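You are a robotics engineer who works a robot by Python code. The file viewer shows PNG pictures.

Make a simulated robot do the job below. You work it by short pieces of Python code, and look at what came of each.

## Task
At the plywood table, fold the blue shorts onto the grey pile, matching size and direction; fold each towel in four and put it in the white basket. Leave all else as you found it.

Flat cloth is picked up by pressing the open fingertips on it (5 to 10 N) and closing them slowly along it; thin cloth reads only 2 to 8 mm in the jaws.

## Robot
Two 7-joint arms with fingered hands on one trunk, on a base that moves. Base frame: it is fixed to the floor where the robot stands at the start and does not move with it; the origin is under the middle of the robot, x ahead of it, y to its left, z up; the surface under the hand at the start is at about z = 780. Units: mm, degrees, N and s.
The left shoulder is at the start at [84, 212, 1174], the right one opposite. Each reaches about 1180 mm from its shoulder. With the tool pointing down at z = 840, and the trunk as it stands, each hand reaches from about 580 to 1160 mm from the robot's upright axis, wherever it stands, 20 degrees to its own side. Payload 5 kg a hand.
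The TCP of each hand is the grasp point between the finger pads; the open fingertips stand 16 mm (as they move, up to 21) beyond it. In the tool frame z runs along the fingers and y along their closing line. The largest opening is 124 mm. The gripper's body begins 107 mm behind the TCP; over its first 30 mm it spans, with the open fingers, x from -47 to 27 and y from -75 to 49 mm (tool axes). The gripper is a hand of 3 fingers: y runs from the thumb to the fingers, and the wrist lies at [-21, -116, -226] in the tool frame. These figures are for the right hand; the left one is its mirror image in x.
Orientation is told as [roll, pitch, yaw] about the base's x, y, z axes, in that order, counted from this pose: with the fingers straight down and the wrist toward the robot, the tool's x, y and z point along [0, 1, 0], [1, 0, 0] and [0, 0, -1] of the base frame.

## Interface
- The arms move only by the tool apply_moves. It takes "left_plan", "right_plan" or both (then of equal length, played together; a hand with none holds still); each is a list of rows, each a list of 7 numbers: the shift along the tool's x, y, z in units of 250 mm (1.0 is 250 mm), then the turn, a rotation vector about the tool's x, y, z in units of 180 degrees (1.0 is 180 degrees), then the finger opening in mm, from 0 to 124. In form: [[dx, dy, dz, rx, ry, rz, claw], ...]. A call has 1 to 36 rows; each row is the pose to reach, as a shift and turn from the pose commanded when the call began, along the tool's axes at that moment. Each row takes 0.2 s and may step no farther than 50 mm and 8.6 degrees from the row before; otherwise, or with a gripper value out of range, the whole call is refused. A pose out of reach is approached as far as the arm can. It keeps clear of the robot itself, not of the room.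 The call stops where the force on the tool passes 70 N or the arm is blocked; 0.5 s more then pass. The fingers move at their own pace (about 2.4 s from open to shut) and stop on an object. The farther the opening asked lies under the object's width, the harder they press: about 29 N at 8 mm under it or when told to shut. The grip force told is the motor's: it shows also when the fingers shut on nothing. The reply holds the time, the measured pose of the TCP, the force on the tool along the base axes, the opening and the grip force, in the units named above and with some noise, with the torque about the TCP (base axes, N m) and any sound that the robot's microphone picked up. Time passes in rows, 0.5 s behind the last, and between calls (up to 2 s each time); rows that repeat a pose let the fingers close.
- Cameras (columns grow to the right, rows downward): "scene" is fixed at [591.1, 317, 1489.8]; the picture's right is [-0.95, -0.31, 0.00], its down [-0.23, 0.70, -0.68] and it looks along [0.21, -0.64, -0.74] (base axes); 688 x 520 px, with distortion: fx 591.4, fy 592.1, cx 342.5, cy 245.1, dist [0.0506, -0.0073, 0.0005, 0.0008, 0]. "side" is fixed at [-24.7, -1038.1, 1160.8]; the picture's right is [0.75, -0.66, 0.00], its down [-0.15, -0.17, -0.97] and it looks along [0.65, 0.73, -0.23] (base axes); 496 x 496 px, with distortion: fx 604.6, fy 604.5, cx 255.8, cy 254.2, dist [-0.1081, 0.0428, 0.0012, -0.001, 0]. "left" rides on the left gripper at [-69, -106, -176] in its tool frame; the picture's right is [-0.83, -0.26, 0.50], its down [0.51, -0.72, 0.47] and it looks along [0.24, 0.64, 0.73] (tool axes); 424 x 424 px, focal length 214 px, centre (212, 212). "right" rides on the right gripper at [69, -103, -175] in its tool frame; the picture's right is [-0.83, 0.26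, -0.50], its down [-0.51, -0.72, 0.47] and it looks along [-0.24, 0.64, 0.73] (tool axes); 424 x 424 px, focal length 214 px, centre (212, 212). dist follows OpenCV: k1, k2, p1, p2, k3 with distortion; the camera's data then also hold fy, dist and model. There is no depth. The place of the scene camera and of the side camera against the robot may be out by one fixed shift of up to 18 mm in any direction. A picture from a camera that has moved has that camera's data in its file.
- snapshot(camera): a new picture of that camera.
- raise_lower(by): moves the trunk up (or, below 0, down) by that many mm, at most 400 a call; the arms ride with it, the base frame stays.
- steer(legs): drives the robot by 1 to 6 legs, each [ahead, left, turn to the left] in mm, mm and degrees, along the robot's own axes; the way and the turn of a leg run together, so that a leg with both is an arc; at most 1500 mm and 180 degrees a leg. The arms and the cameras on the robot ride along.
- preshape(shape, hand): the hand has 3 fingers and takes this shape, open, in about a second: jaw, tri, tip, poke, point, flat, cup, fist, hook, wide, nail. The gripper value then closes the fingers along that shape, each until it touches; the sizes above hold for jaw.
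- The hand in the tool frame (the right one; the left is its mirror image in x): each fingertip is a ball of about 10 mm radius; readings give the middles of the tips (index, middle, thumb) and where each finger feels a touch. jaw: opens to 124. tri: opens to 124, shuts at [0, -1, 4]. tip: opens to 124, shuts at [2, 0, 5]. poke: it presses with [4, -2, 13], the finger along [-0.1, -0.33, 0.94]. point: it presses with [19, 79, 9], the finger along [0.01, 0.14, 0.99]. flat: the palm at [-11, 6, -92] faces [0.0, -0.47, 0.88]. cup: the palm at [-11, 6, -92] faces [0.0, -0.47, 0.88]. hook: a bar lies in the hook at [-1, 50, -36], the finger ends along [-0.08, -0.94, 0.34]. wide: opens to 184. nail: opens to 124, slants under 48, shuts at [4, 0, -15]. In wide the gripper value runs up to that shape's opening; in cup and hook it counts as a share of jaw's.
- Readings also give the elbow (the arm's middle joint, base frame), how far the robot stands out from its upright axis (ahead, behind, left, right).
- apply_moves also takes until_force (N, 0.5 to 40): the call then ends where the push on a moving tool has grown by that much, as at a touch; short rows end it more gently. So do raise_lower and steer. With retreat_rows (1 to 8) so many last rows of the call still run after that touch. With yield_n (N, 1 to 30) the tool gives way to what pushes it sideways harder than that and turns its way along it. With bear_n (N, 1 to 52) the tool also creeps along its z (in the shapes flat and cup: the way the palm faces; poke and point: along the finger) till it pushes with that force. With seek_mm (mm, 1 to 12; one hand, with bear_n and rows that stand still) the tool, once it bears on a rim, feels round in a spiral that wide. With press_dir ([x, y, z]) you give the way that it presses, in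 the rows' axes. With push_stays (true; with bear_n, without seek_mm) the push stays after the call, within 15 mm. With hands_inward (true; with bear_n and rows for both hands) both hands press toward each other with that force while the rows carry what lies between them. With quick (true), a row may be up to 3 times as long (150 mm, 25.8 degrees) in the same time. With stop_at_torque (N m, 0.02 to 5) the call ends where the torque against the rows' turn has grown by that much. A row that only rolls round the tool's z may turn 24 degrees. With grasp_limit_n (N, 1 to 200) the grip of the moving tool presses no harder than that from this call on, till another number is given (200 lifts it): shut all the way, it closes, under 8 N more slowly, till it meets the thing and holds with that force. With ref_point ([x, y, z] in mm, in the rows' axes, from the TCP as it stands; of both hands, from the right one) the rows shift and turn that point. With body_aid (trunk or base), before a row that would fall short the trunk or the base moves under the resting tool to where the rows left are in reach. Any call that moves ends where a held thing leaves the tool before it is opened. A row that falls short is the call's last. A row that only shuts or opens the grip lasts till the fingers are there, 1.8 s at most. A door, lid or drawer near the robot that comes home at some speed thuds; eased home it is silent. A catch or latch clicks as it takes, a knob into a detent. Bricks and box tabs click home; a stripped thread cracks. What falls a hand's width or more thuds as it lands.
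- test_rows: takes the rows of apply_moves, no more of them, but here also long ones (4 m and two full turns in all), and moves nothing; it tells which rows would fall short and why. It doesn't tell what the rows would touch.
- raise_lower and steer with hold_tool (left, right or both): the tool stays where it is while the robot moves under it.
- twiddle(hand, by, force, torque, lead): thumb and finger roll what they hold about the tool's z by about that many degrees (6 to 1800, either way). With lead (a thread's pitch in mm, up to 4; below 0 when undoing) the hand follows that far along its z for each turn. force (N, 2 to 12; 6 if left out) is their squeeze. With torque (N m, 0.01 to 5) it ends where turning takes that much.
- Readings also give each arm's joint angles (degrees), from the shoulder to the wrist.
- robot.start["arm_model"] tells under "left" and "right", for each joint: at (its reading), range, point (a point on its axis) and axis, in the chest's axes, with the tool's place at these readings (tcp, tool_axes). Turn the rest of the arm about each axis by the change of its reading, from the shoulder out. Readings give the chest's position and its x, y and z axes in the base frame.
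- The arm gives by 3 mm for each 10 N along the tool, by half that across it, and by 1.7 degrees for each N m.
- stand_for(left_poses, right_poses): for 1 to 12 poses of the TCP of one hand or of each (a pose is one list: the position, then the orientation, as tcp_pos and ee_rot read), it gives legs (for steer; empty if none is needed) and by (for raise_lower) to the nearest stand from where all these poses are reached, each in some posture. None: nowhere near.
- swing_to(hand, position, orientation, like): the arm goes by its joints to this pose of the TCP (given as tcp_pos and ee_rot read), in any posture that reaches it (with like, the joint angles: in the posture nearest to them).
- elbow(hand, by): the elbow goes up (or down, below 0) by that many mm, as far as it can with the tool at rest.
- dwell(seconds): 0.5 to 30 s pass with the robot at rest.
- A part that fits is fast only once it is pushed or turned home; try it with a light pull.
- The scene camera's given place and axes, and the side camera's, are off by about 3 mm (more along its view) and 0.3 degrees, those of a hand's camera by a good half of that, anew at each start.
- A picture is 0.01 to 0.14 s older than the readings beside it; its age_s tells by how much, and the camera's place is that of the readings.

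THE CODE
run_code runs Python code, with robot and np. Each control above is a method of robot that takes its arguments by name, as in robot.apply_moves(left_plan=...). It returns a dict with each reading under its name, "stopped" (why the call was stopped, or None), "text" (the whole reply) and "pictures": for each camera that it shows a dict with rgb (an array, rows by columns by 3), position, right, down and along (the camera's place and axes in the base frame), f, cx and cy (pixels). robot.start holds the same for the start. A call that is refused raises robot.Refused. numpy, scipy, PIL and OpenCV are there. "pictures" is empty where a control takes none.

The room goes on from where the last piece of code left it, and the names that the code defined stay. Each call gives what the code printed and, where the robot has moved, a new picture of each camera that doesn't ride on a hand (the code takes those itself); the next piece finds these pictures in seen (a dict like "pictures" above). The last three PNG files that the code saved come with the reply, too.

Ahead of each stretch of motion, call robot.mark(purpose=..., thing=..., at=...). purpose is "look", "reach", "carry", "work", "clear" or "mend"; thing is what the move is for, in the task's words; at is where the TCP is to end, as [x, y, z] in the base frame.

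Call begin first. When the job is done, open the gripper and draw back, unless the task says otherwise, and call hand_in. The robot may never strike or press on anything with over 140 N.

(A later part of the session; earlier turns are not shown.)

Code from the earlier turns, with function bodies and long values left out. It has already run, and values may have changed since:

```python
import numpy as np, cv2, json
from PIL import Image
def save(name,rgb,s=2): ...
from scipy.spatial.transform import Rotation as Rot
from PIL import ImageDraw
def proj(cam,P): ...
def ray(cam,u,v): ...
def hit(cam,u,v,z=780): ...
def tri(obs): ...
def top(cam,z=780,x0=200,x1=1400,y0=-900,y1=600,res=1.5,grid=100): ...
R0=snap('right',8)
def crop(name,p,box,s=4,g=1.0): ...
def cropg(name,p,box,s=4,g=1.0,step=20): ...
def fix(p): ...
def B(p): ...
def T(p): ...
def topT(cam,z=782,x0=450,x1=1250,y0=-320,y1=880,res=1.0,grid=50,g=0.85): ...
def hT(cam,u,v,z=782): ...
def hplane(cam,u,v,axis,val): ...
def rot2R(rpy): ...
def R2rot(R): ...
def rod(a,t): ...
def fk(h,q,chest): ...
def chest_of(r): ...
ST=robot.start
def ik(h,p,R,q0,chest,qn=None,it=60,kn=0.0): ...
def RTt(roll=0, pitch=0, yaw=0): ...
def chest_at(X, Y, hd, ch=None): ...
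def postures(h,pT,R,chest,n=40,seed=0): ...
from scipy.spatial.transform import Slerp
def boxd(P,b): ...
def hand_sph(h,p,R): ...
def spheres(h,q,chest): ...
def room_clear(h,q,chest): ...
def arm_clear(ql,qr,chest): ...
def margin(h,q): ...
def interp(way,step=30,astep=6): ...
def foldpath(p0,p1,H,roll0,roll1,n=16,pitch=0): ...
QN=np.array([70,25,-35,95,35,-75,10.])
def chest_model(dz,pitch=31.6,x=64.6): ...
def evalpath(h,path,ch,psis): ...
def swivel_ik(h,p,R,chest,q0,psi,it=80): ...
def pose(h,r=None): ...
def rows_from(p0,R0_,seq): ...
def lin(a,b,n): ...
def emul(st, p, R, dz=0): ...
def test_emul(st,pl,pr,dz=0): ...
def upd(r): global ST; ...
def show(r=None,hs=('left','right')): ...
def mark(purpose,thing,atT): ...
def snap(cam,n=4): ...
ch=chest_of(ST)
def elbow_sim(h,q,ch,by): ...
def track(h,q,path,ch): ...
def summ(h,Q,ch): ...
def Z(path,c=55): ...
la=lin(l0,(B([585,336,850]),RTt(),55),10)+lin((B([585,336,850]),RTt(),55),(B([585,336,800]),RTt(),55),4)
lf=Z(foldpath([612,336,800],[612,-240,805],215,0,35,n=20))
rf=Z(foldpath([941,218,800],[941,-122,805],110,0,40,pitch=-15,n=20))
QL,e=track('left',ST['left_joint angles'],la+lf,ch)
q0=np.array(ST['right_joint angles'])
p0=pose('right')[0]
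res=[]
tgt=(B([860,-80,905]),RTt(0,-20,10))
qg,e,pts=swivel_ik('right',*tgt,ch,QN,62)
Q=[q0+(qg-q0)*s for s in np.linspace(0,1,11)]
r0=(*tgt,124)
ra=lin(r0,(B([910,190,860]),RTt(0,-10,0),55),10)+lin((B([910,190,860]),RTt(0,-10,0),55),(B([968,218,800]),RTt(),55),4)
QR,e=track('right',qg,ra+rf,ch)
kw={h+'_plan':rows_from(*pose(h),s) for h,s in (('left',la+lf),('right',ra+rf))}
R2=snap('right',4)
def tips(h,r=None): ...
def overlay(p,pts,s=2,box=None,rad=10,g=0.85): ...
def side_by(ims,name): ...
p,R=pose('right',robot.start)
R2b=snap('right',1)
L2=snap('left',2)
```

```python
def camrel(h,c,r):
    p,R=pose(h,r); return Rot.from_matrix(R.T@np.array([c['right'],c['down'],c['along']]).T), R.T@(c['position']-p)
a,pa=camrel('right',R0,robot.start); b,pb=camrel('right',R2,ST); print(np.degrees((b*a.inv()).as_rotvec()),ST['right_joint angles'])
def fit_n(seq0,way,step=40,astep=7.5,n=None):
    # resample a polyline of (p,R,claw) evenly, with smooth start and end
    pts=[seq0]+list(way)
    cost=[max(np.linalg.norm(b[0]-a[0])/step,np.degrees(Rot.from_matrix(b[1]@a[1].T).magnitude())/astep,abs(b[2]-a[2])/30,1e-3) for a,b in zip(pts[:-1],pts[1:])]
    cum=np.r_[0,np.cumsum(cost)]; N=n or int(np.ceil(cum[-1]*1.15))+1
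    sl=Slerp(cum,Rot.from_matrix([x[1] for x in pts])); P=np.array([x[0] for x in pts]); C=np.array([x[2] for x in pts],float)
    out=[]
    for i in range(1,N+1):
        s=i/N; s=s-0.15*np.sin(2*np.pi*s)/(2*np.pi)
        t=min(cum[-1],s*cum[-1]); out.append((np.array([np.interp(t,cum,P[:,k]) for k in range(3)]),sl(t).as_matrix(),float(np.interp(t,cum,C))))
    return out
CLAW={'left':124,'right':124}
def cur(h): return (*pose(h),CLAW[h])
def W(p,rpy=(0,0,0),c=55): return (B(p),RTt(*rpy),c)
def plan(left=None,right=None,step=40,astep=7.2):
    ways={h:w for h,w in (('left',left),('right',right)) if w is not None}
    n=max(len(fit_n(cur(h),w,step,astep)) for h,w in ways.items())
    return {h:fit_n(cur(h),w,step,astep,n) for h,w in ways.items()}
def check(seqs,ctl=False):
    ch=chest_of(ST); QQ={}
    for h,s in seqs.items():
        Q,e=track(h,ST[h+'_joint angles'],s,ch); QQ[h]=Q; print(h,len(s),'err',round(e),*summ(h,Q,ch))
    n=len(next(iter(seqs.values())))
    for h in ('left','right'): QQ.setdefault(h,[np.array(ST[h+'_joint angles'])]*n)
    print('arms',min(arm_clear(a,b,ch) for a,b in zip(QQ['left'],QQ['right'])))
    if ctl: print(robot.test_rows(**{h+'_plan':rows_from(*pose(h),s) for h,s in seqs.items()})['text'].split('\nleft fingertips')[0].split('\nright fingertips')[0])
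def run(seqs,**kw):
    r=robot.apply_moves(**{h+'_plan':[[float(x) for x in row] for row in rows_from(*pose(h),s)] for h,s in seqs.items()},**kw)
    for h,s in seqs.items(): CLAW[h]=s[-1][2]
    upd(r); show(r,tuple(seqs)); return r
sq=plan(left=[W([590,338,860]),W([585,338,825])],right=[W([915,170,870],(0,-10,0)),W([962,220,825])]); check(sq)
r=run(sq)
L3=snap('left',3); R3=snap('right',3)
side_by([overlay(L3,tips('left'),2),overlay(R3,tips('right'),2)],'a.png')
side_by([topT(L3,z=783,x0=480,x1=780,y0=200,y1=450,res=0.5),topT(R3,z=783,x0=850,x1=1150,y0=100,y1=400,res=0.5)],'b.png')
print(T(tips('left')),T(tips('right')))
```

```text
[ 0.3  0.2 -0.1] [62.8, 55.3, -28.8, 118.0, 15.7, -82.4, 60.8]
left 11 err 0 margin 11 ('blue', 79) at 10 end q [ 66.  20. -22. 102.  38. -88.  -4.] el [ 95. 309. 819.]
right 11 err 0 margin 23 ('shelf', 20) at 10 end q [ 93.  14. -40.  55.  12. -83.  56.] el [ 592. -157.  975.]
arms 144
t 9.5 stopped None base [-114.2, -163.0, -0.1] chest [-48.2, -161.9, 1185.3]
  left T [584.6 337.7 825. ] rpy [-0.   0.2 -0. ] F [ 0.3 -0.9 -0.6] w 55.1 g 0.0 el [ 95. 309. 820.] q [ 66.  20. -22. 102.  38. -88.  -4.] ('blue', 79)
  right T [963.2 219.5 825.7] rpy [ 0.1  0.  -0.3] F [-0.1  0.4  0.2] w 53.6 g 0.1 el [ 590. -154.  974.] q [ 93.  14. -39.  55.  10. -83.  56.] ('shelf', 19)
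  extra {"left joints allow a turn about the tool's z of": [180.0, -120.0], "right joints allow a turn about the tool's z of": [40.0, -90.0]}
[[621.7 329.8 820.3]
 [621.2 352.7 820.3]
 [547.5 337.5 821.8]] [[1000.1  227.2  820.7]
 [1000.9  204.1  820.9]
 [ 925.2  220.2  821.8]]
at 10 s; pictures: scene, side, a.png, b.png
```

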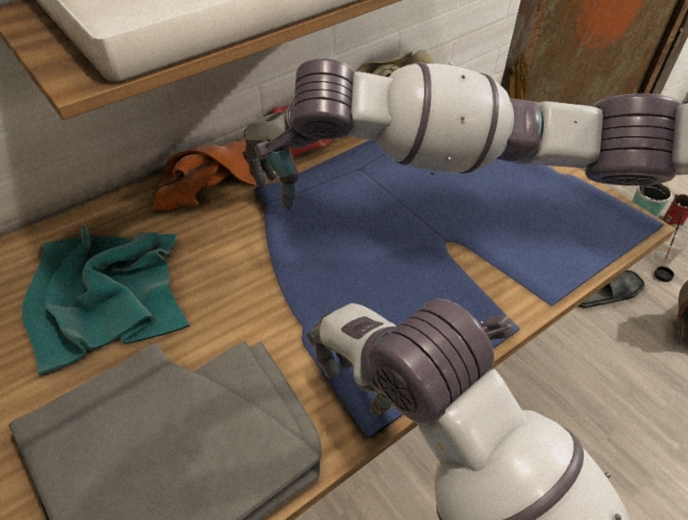

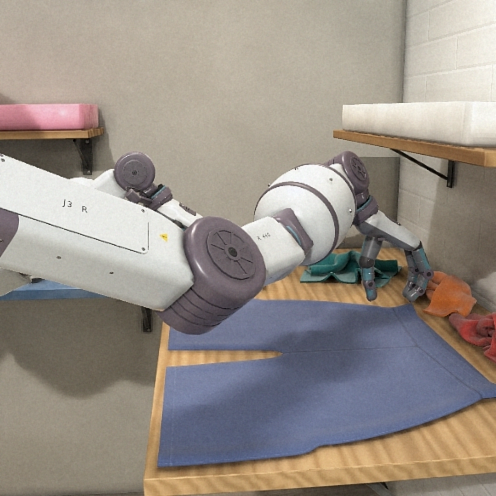

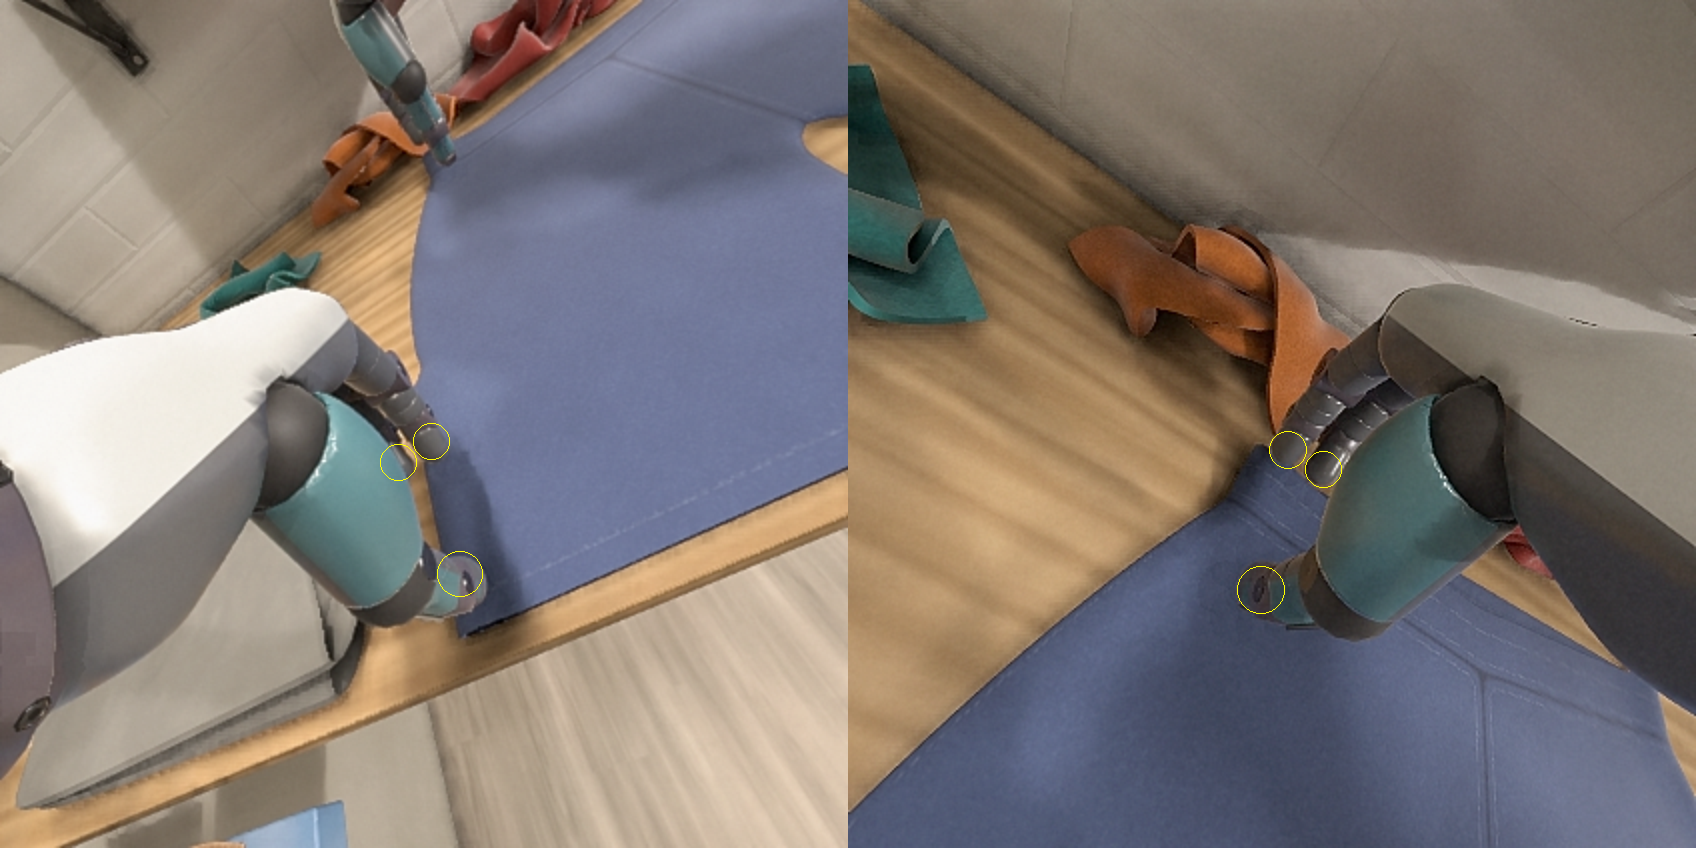

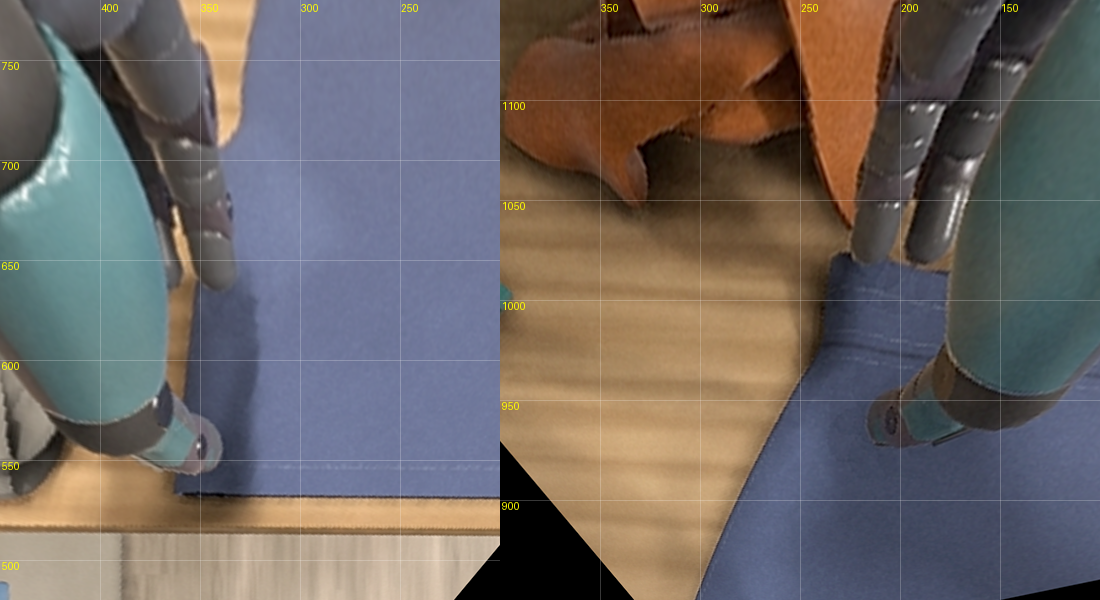

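```python
def pinch_seq(h,shift,c0,nhold=5,nclose=11,nend=3,c1=0):
    p,R=pose(h); s=[(p,R,c0)]*nhold
    for i in range(1,nclose+1):
        f=i/nclose; s.append((p+B(shift)*f,R,c0+(c1-c0)*f))
    return s+[s[-1]]*nend
mark('reach','blue shorts',[961,218,797])
sq={'left':lin(cur('left'),W([583,333,803]),3),'right':lin(cur('right'),W([961,218,804]),3)}
r=run(sq)
mark('work','blue shorts',[934,218,797])
r=run({'left':pinch_seq('left',[26,0,0],55),'right':pinch_seq('right',[-26,0,0],55)},bear_n=7)
print(r['text'])
L3=snap('left',2); R3=snap('right',2)
side_by([cropg(None,L3,(100,130,330,360),3,0.8,0),cropg(None,R3,(100,130,330,360),3,0.8,0)],'a.png')
```

```text
t 10.5 stopped None base [-114.1, -163.0, -0.1] chest [-47.8, -161.6, 1184.5]
  left T [582.5 333.2 802.9] rpy [-0.1  0.2 -0.1] F [ 0.  -1.1 -0.8] w 55.1 g 0.1 el [ 86. 303. 810.] q [ 65.  20. -22. 102.  37. -87.  -4.] ('blue', 76)
  right T [961.2 217.3 804.2] rpy [ 0.1 -0.1  0.2] F [-0.2  0.5  0.3] w 53.6 g 0.0 el [ 590. -161.  965.] q [ 92.  14. -40.  55.  11. -81.  56.] ('shelf', 37)
  extra {"left joints allow a turn about the tool's z of": [180.0, -120.0], "right joints allow a turn about the tool's z of": [40.0, -90.0]}
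t 14.8 stopped None base [-114.0, -162.9, -0.1] chest [-49.4, -161.2, 1184.5]
  left T [608.5 334.3 794.3] rpy [-0.1 -0.4  0.1] F [-0.1  0.8  8.1] w 6.3 g 28.8 el [104. 298. 814.] q [ 66.  18. -24.  98.  36. -84.  -5.] ('table', 75)
  right T [934.8 219.5 796.8] rpy [ 0.4 -0.4  0.2] F [1.3 1.9 8.4] w 5.5 g 28.9 el [ 582. -171.  946.] q [ 89.  15. -40.  61.  10. -83.  58.] ('shelf', 61)
  extra {'left_mean force': [-1.8, -0.16, 8.18], 'right_mean force': [2.16, -0.28, 8.08], "left joints allow a turn about the tool's z of": [180.0, -120.0], "right joints allow a turn about the tool's z of": [50.0, -100.0]}
t: 14.8
left_tcp_pos: [690.2, -75.2, 794.3]
left_ee_rot: [-0.1, -0.4, -34.9]
left_contact_force: [0.4, 0.7, 8.1]
left_mean force: [-1.8, -0.16, 8.18]
left_wrist_torque: [-0.01, -0.18, 0.11]
left_grip_width: 6.3
left_grasp_force: 28.8
left_shape: jaw
left_fingertips: [[-10.6, 12.3, 4.6], [14.7, 10.6, 3.9], [-1.8, -8.2, 1.9]]
left_joint angles: [66.1, 18.0, -23.5, 97.9, 36.1, -84.2, -4.8]
left_elbow: [256.0, 184.1, 813.9]
right_tcp_pos: [891.6, -356.4, 796.8]
right_ee_rot: [0.4, -0.4, -34.8]
right_contact_force: [2.2, 0.8, 8.4]
right_mean force: [2.16, -0.28, 8.08]
right_wrist_torque: [-0.04, -0.09, -0.01]
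right_grip_width: 5.5
right_grasp_force: 28.9
right_shape: jaw
right_fingertips: [[6.2, 11.2, 3.9], [-14.7, 5.1, 1.4], [-1.4, 0.0, -1.3]]
right_joint angles: [89.1, 15.0, -40.2, 60.6, 10.2, -83.3, 58.4]
right_elbow: [379.1, -473.8, 946.0]
left joints allow a turn about the tool's z of: [180.0, -120.0]
right joints allow a turn about the tool's z of: [50.0, -100.0]
trunk travel left (down, up): [-368.0, 195.0]
robot x, y, heading: [-114.0, -162.9, -0.1]
stands out: [1060.0, 280.0, 430.0, 410.0]
chest position: [-49.4, -161.2, 1184.5]
chest axes: [[0.8523, 0.0011, -0.5231], [-0.0015, 1.0, -0.0003], [0.5231, 0.0011, 0.8523]]
at 15 s; pictures: scene, side, a.png
```

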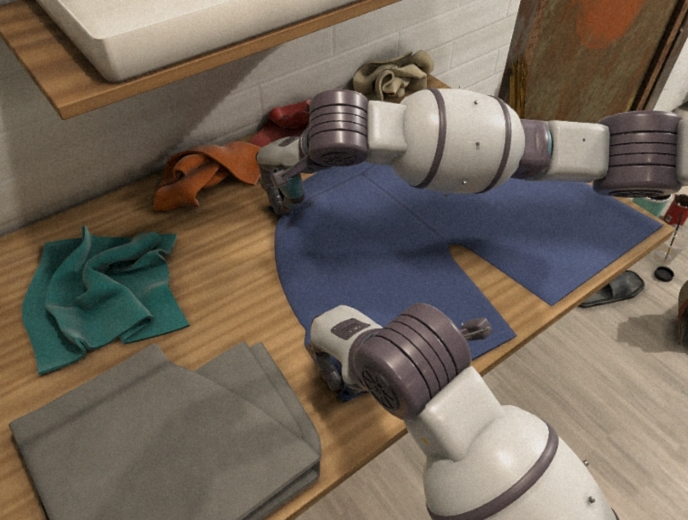

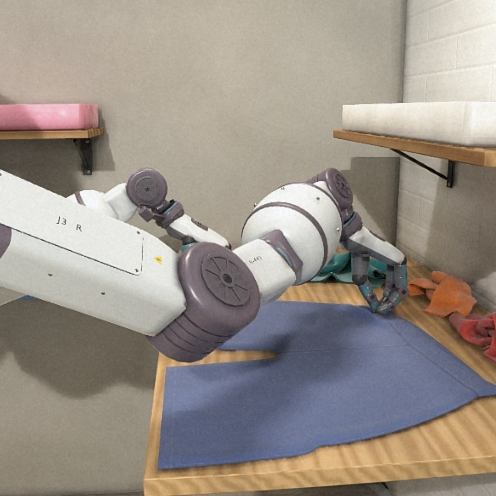

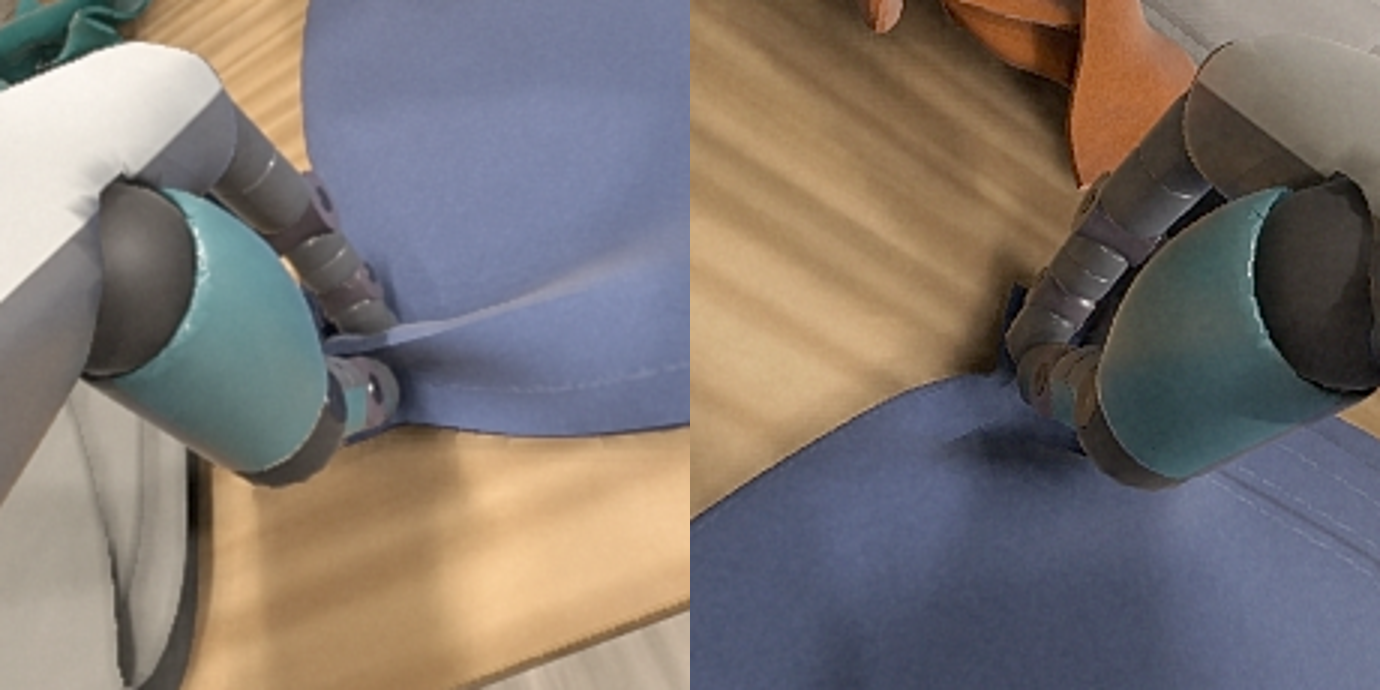

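```python
S2=snap('scene',8); D2=snap('side',8); L3=snap('left',6); R3=snap('right',6)
def around(p,PT,half,s,g=0.75):
    u,v=proj(p,B(PT)); H,W_=p['rgb'].shape[:2]
    u=int(np.clip(u,half,W_-half)); v=int(np.clip(v,half,H-half))
    return cropg(None,p,(u-half,v-half,u+half,v+half),s,g,0)
pt=[935,219,795]
side_by([around(S2,pt,35,8),around(D2,pt,35,8),around(L3,pt,28,10)],'a.png')
around(R3,pt,50,9,0.6).save('b.png')
topT(S2).save('c.png')
```

```text
at 15 s; pictures: a.png, b.png, c.png
```

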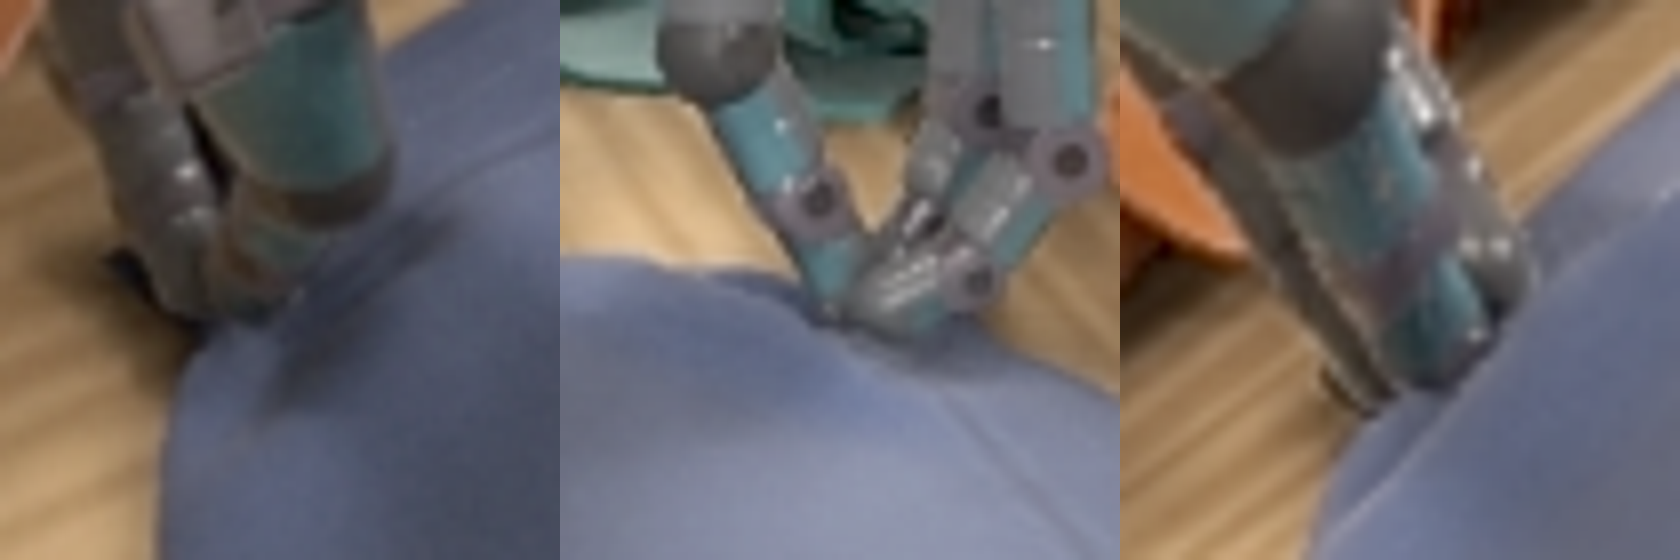

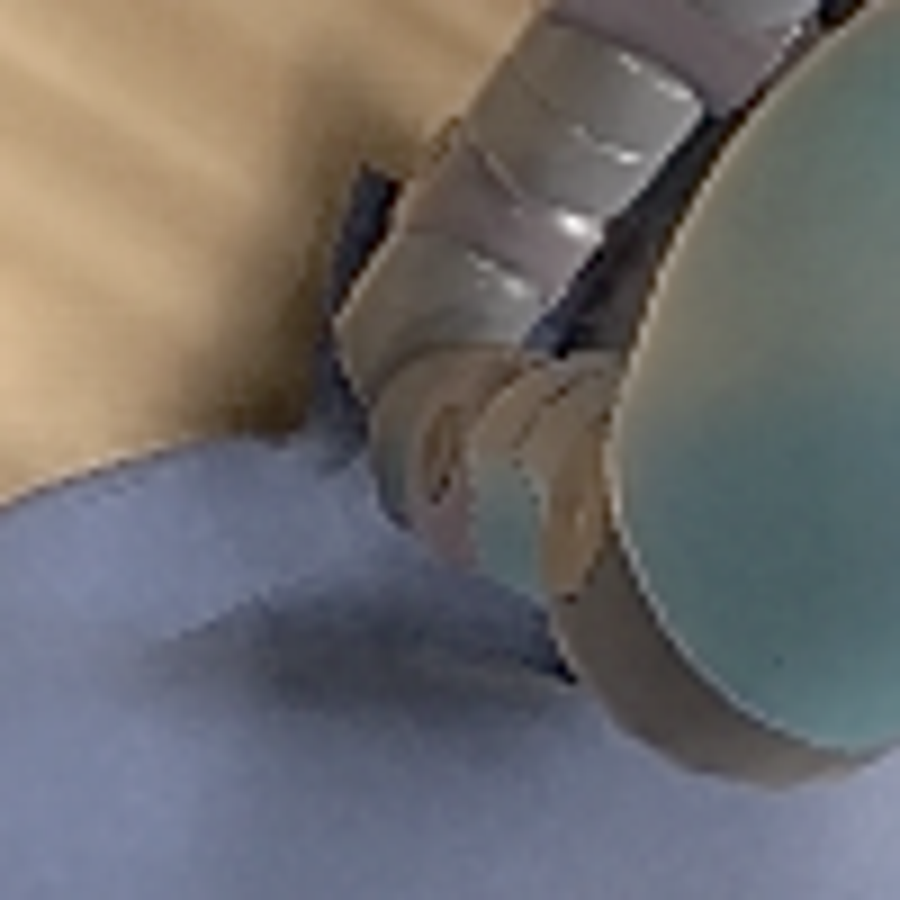

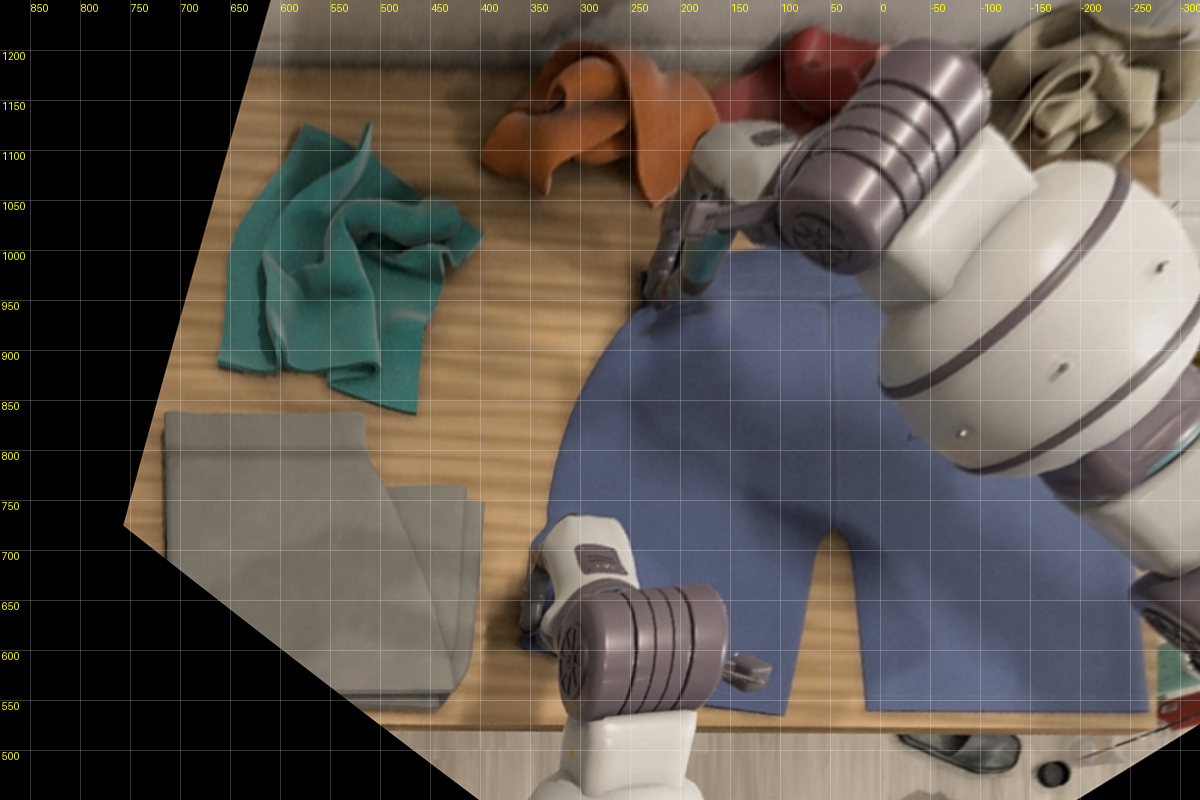

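```python
mark('mend','blue shorts',[961,218,797])
p,R=pose('right')
s=[(p+B([26*f,-1.0*f,0]),RTt(0,0.5,0),6+49*f) for f in np.linspace(0,1,10)[1:]]
s+=[(s[-1][0],RTt(0,a,0),55) for a in (0.5,-1,-2,-2,-2,-2,-2)]
r=run({'right':s},bear_n=7)
print(T(r['right_wrist_torque'])*100,r['right_fingertips'],T(tips('right')),[k for k in r if 'touch' in k])
R3=snap('right',4); D2=snap('side',4); S2=snap('scene',4)
side_by([around(R3,[960,218,790],110,3),around(D2,[960,218,790],55,6)],'a.png')
```

```text
t 18.6 stopped None base [-114.1, -163.0, -0.1] chest [-49.4, -161.6, 1184.5]
  right T [961.4 216.3 797.9] rpy [-0.2 -1.9 -0.2] F [1.1 0.7 7.5] w 32.2 g 1.0 el [ 585. -161.  958.] q [ 91.  14. -40.  56.   9. -80.  58.] ('shelf', 49)
  extra {'left_mean force': [0.07, -0.17, 7.72], 'right_mean force': [1.08, 0.06, 6.42], "right joints allow a turn about the tool's z of": [40.0, -90.0]}
[-0.8 -0.6  1. ] [[7.9, 25.4, 4.9], [-15.0, 26.4, 4.4], [1.0, -21.1, 1.8]] [[986.9 224.1 793.8]
 [987.8 201.2 794.4]
 [940.3 217.4 795.4]] []
at 19 s; pictures: scene, side, a.png
```

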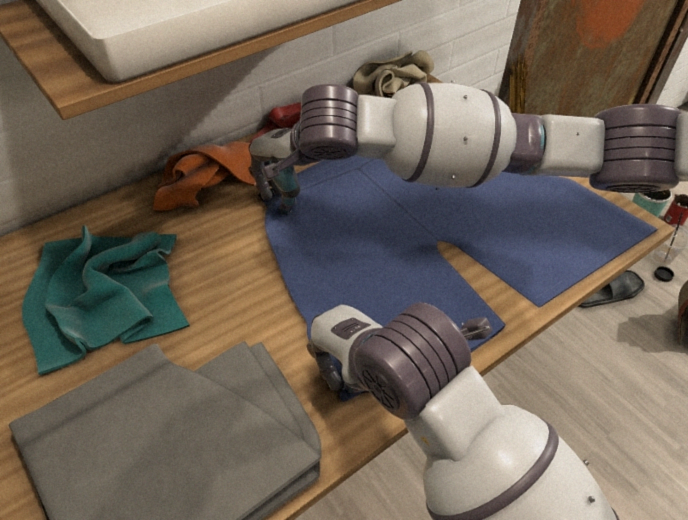

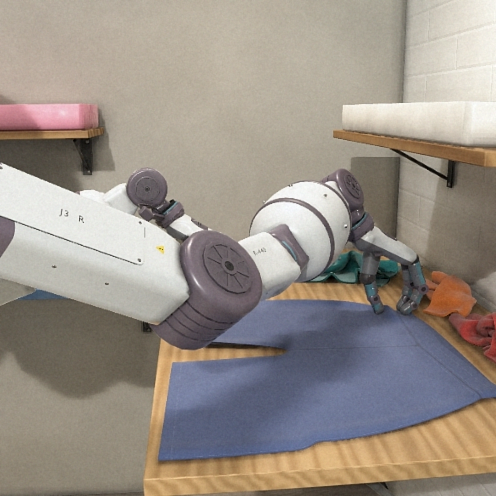

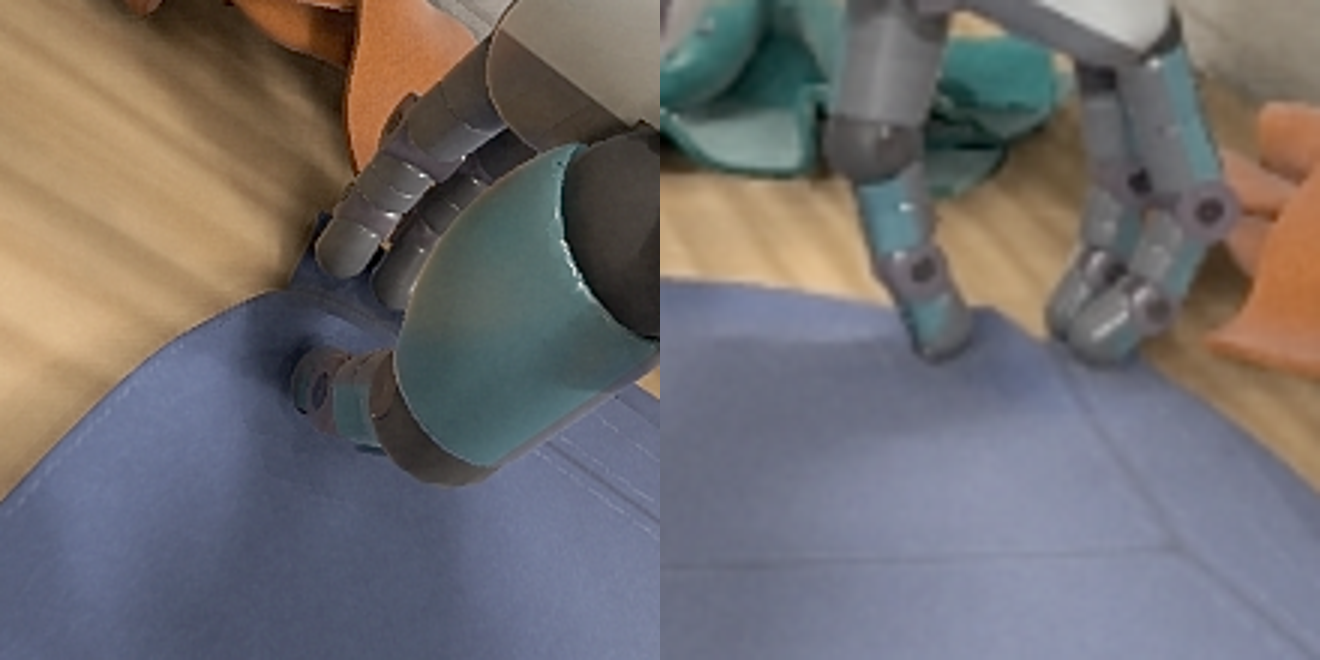

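```python
print(r['text'])
L3=snap('left',6)
side_by([around(S2,[960,218,790],45,7),around(L3,[960,218,790],32,10)],'a.png')
topT(S2,x0=480,x1=1100,y0=-320,y1=450,res=0.8).save('b.png')
```

```text
t: 18.6
left_tcp_pos: [690.3, -75.9, 794.4]
left_ee_rot: [-0.1, -0.4, -35.0]
left_contact_force: [0.1, -0.1, 7.7]
left_mean force: [0.07, -0.17, 7.72]
left_wrist_torque: [-0.07, -0.17, 0.08]
left_grip_width: 5.9
left_grasp_force: 29.1
left_shape: jaw
left_fingertips: [[-10.7, 11.5, 4.5], [14.6, 8.7, 2.8], [-1.8, -8.2, 1.9]]
left_joint angles: [66.1, 18.0, -23.5, 97.9, 36.1, -84.2, -4.8]
left_elbow: [256.0, 184.1, 813.9]
right_tcp_pos: [911.6, -374.2, 797.9]
right_ee_rot: [-0.2, -1.9, -35.2]
right_contact_force: [1.3, -0.1, 7.5]
right_mean force: [1.08, 0.06, 6.42]
right_wrist_torque: [-0.01, 0.0, 0.01]
right_grip_width: 32.2
right_grasp_force: 1.0
right_shape: jaw
right_fingertips: [[7.9, 25.4, 4.9], [-15.0, 26.4, 4.4], [1.0, -21.1, 1.8]]
right_joint angles: [91.0, 14.3, -40.4, 55.7, 9.0, -80.2, 57.5]
right_elbow: [387.0, -468.0, 958.1]
right joints allow a turn about the tool's z of: [40.0, -90.0]
trunk travel left (down, up): [-368.0, 195.0]
robot x, y, heading: [-114.1, -163.0, -0.1]
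stands out: [1090.0, 280.0, 430.0, 400.0]
chest position: [-49.4, -161.6, 1184.5]
chest axes: [[0.8523, 0.001, -0.5231], [-0.0012, 1.0, -0.0001], [0.5231, 0.0007, 0.8523]]
at 19 s; pictures: a.png, b.png
```

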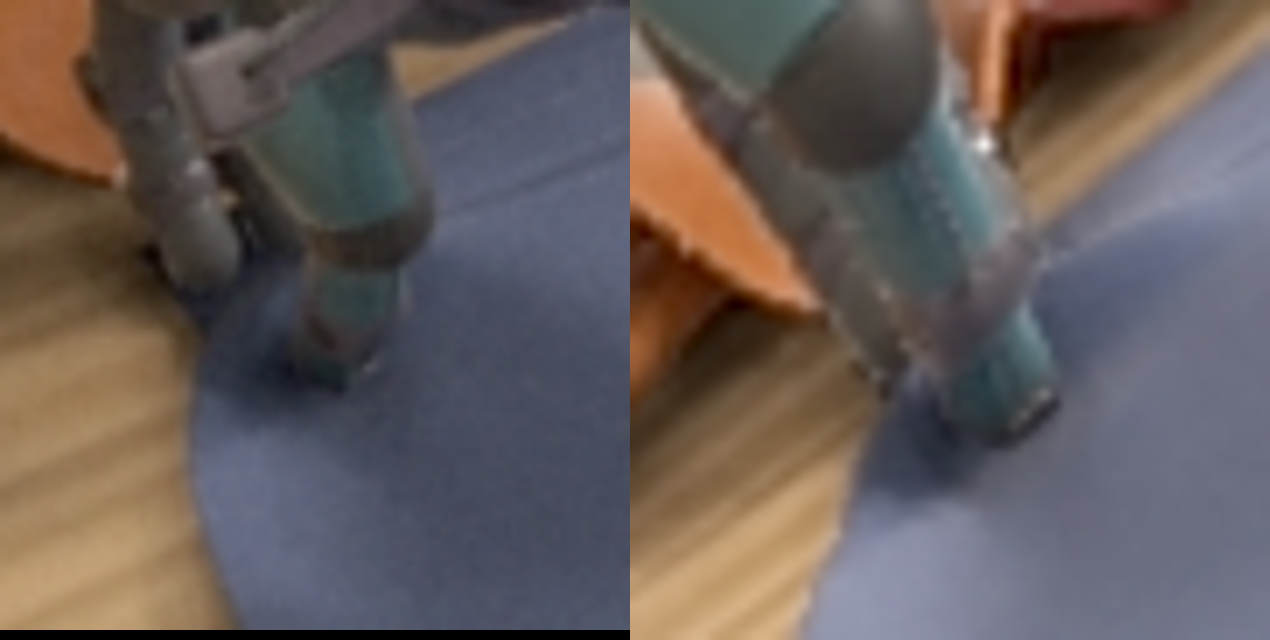

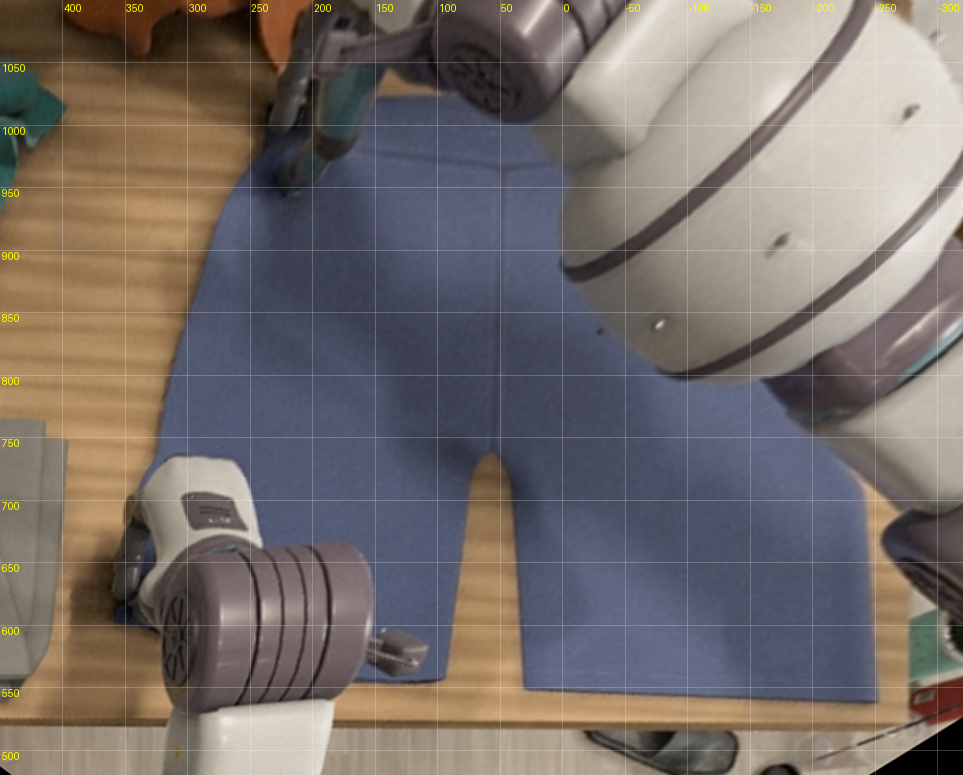

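```python
mark('mend','blue shorts',[948,217,797])
p,R=pose('right')
s=[W([961,216,803],(0,-2,0),40),W([955,216,807],(0,-2,0),52),W([948,217,807],(0,-2,0),60),W([948,217,803],(0,-2,0),60)]
r=run({'right':s}); tq0=T(r['right_wrist_torque']); print('free',tq0*100,r['right_fingertips'])
p,R=pose('right')
r=run({'right':[(p,R,60)]*6},bear_n=8); print('press',T(r['right_wrist_torque'])*100,r['right_fingertips'],T(tips('right')))
R3=snap('right',4); D2=snap('side',4)
side_by([around(R3,[960,218,790],110,3),around(D2,[960,218,790],55,6)],'a.png')
```

```text
t 20.4 stopped None base [-114.1, -163.0, -0.1] chest [-49.0, -161.7, 1184.5]
  right T [947.9 217.5 799.5] rpy [-0.3 -1.7 -0.2] F [ 0.8 -0.3  3.6] w 59.6 g 0.0 el [ 584. -166.  951.] q [ 90.  15. -40.  59.   9. -82.  58.] ('shelf', 56)
  extra {"right joints allow a turn about the tool's z of": [50.0, -100.0]}
free [-8.9 14.5 -1. ] [[8.4, 38.7, 5.0], [-15.9, 39.6, 4.7], [-0.1, -40.6, 4.3]]
t 22.1 stopped None base [-114.1, -163.0, -0.1] chest [-49.6, -161.6, 1184.5]
  right T [947.6 217.5 798.8] rpy [-0.2 -1.5 -0.1] F [ 0.3 -0.6  9. ] w 60.3 g 0.1 el [ 583. -165.  951.] q [ 90.  14. -40.  58.   9. -82.  58.] ('shelf', 55)
  extra {'left_mean force': [0.2, -0.24, 7.75], 'right_mean force': [-0.13, -0.78, 6.56], "right joints allow a turn about the tool's z of": [50.0, -100.0]}
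press [-10.7  29.2  -1. ] [[8.3, 40.5, 5.6], [-15.9, 40.0, 4.6], [-0.1, -40.6, 4.3]] [[988.3 225.7 794.2]
 [987.7 201.5 795.3]
 [907.2 217.4 793.4]]
at 22 s; pictures: scene, side, a.png
```

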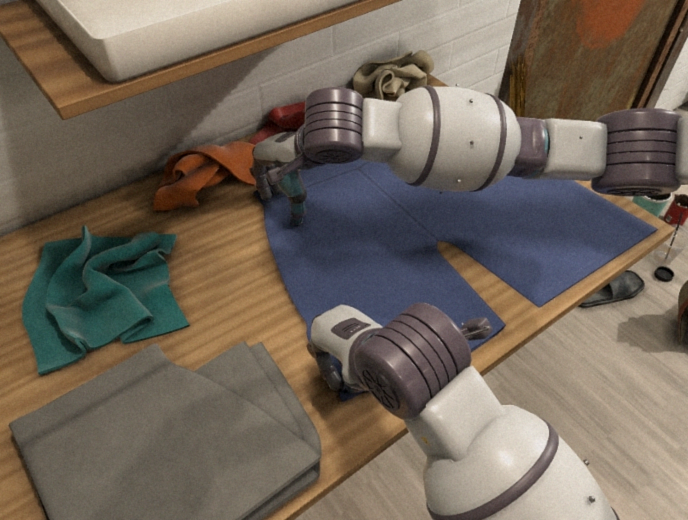

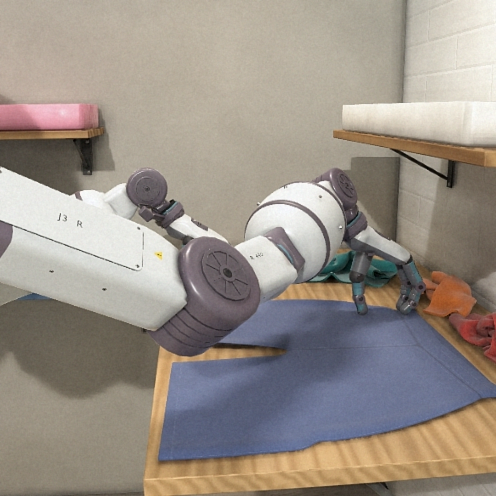

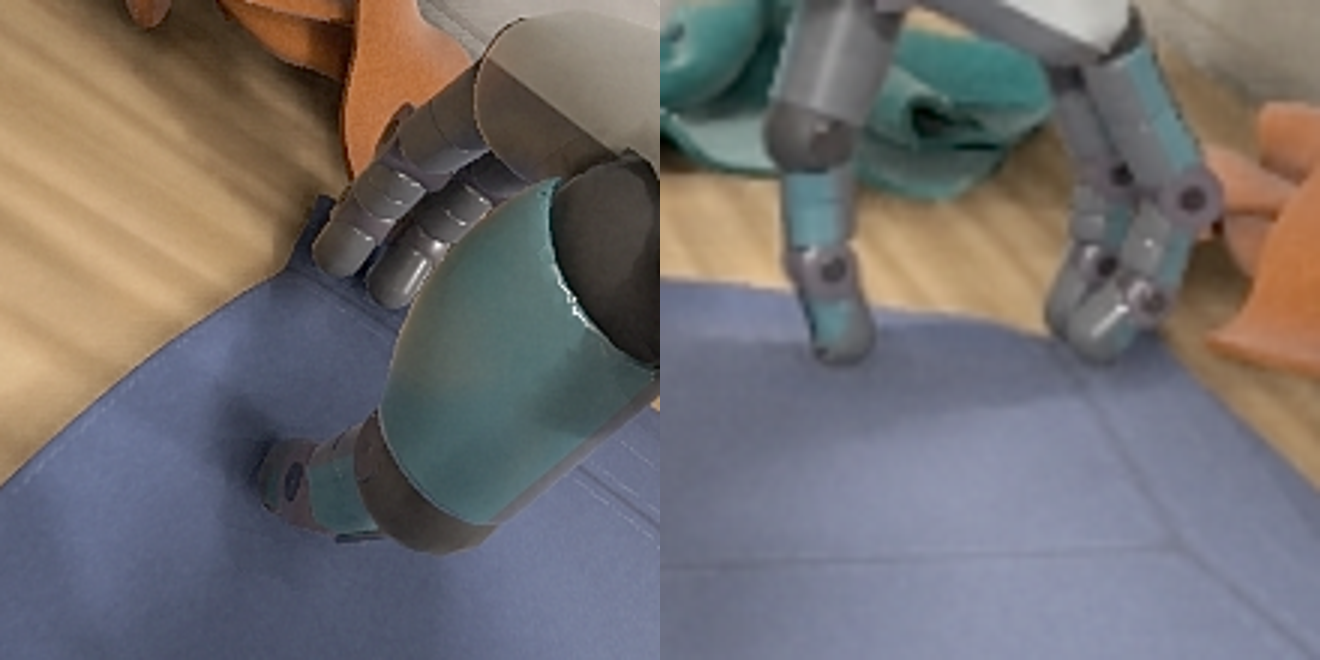

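```python
def rel_rows(h,items):
    # items: (shift in table frame, rotvec deg in table frame, claw), relative to the commanded pose
    p,R=pose(h); out=[]
    for sh,rv,c in items:
        out.append([float(x) for x in list(R.T@B(sh)/250)+list(R.T@B(rv)/180)+[c]])
    return out
def run_rel(items,**kw):
    r=robot.apply_moves(**{h+'_plan':rel_rows(h,it) for h,it in items.items()},**kw)
    for h,it in items.items(): CLAW[h]=it[-1][2]
    upd(r); show(r,tuple(items))
    for h in items: print('   tq',T(r[h+'_wrist_torque'])*100,'tips',r[h+'_fingertips'])
    return r
mark('work','blue shorts',[922,217,797])
it=[([0,0,0],[0,0.4,0],60)]*2+[([-26*f,0,0],[0,0.4-0.8*f,0],60*(1-f)) for f in np.linspace(0,1,13)[1:]]
it+=[it[-1]]*3
r=run_rel({'right':it},bear_n=8)
R3=snap('right',4); D2=snap('side',4)
side_by([around(R3,[930,218,790],110,3),around(D2,[930,218,790],55,6)],'a.png')
```

```text
t 25.9 stopped None base [-114.1, -162.9, -0.1] chest [-49.6, -161.3, 1184.5]
  right T [922.2 218.9 797.3] rpy [-0.1 -2.4 -0. ] F [1.2 1.4 9. ] w 7.0 g 28.6 el [ 578. -177.  933.] q [ 87.  15. -40.  64.   7. -85.  60.] ('shelf', 79)
  extra {'left_mean force': [0.56, -0.44, 7.57], 'right_mean force': [1.78, -1.22, 9.47], "right joints allow a turn about the tool's z of": [60.0, -110.0]}
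   tq [  2.9 -16.3   2. ] tips [[5.6, 12.5, 4.1], [-17.0, 10.7, 2.8], [0.4, -6.2, 1.3]]
at 26 s; pictures: scene, side, a.png
```

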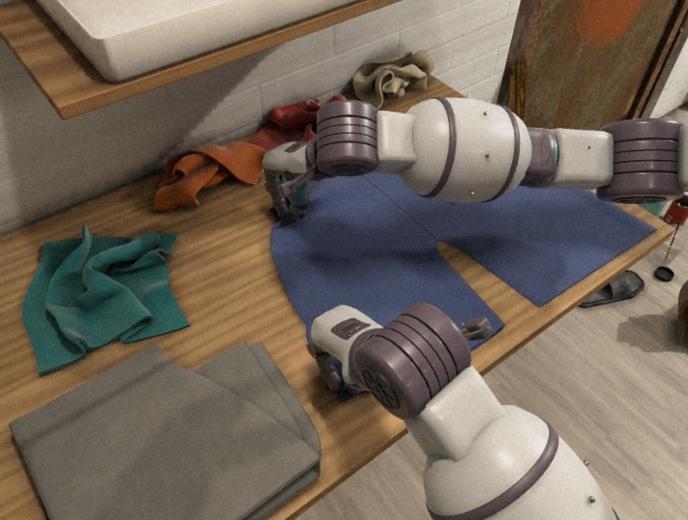

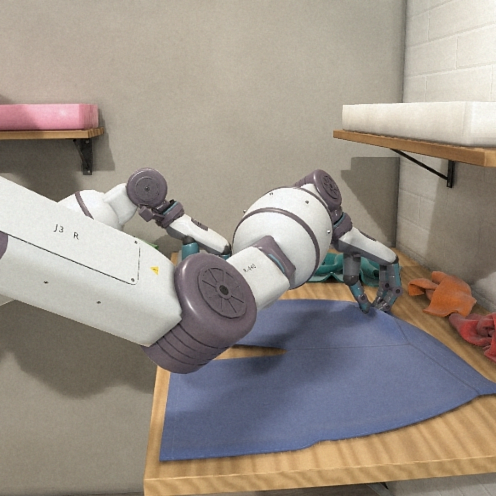

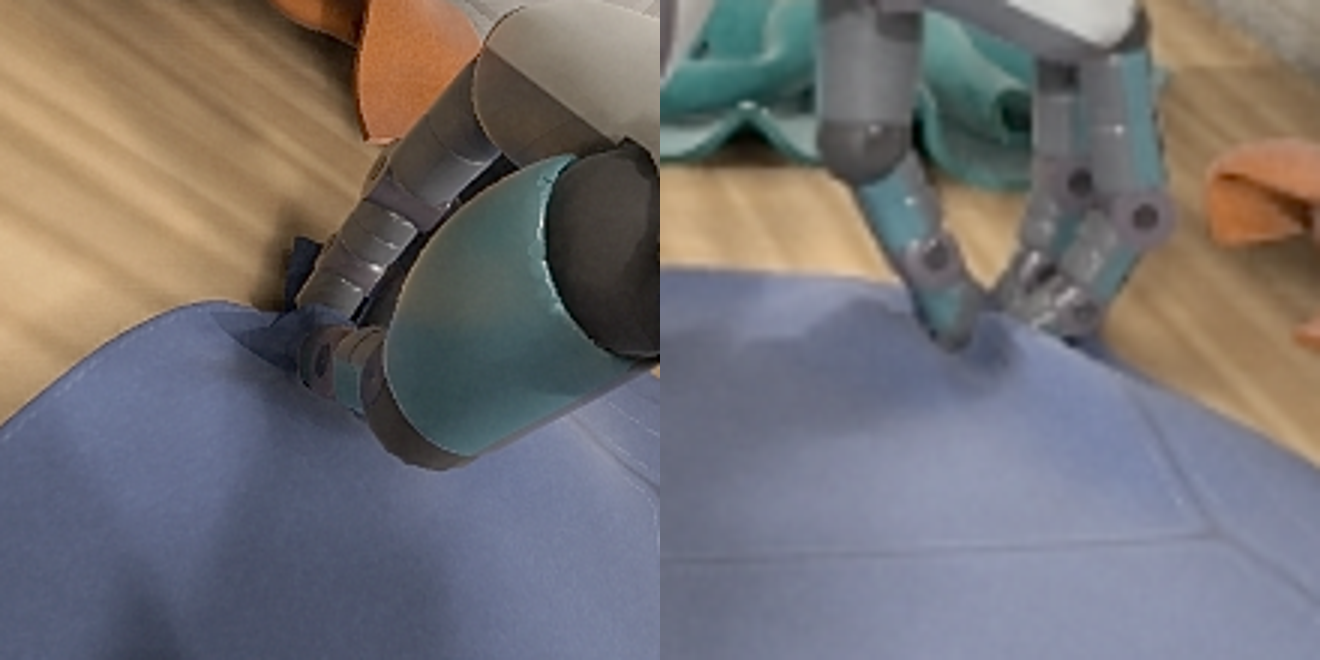

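```python
def arc(p0,p1,H,rpy0,rpy1,pm,s0,s1,n,c=0):
    out=[]
    for s in np.linspace(s0,s1,n+1)[1:]:
        a=np.pi*s; p=np.array(p0,float)+(np.array(p1,float)-p0)*(1-np.cos(a))/2; p[2]+=H*np.sin(a)
        rp=np.array(rpy0,float)+(np.array(rpy1,float)-rpy0)*s; rp[1]+=pm*np.sin(a)
        out.append(W(p,rp,c))
    return out
AL=([609,334,797],[612,-228,806],245,(0,0,0),(35,0,0),0); AR=([922,219,800],[925,-122,806],135,(0,-2,0),(40,0,0),-16)
sq={'left':arc(*AL,0,0.65,20),'right':arc(*AR,0,0.65,20)}
check({'left':arc(*AL,0,1,30),'right':arc(*AR,0,1,30)},True)
mark('work','blue shorts',[612,-228,806])
r=run(sq)
L3=snap('left',3); R3=snap('right',3)
side_by([overlay(L3,[],2),overlay(R3,[],2)],'a.png')
```

```text
left 30 err 5 margin 1 ('table', 74) at 29 end q [ 103.  -21. -100.   94.   27. -110.   62.] el [ 396.   91. 1027.]
right 30 err 0 margin 30 ('shelf', 42) at 13 end q [ 44.  52.  -6.  98.  49. -50.  61.] el [ 483. -574.  890.]
arms 11
every row is in reach
t 31.1 stopped None base [-114.1, -163.0, -0.1] chest [-48.0, -161.6, 1185.4]
  left T [ 612.3  -75.6 1016. ] rpy [23.   0.2 -0.4] F [ 0.3 -0.3 -1.4] w 4.4 g 29.1 el [ 352.  275. 1216.] q [ 126.    1.  -86.  111.   54. -100.   63.] ('upL', 163)
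  right T [925.3 -31.3 919.5] rpy [ 25.9 -14.8  -0. ] F [-0.7  0.1 -0.1] w 3.3 g 28.6 el [ 544. -489.  898.] q [ 61.  46. -17. 106.  24. -69.  65.] ('shelf', 63)
  extra {"left joints allow a turn about the tool's z of": [180.0, -90.0], "right joints allow a turn about the tool's z of": [40.0, -220.0]}
at 32 s; pictures: scene, side, a.png
```

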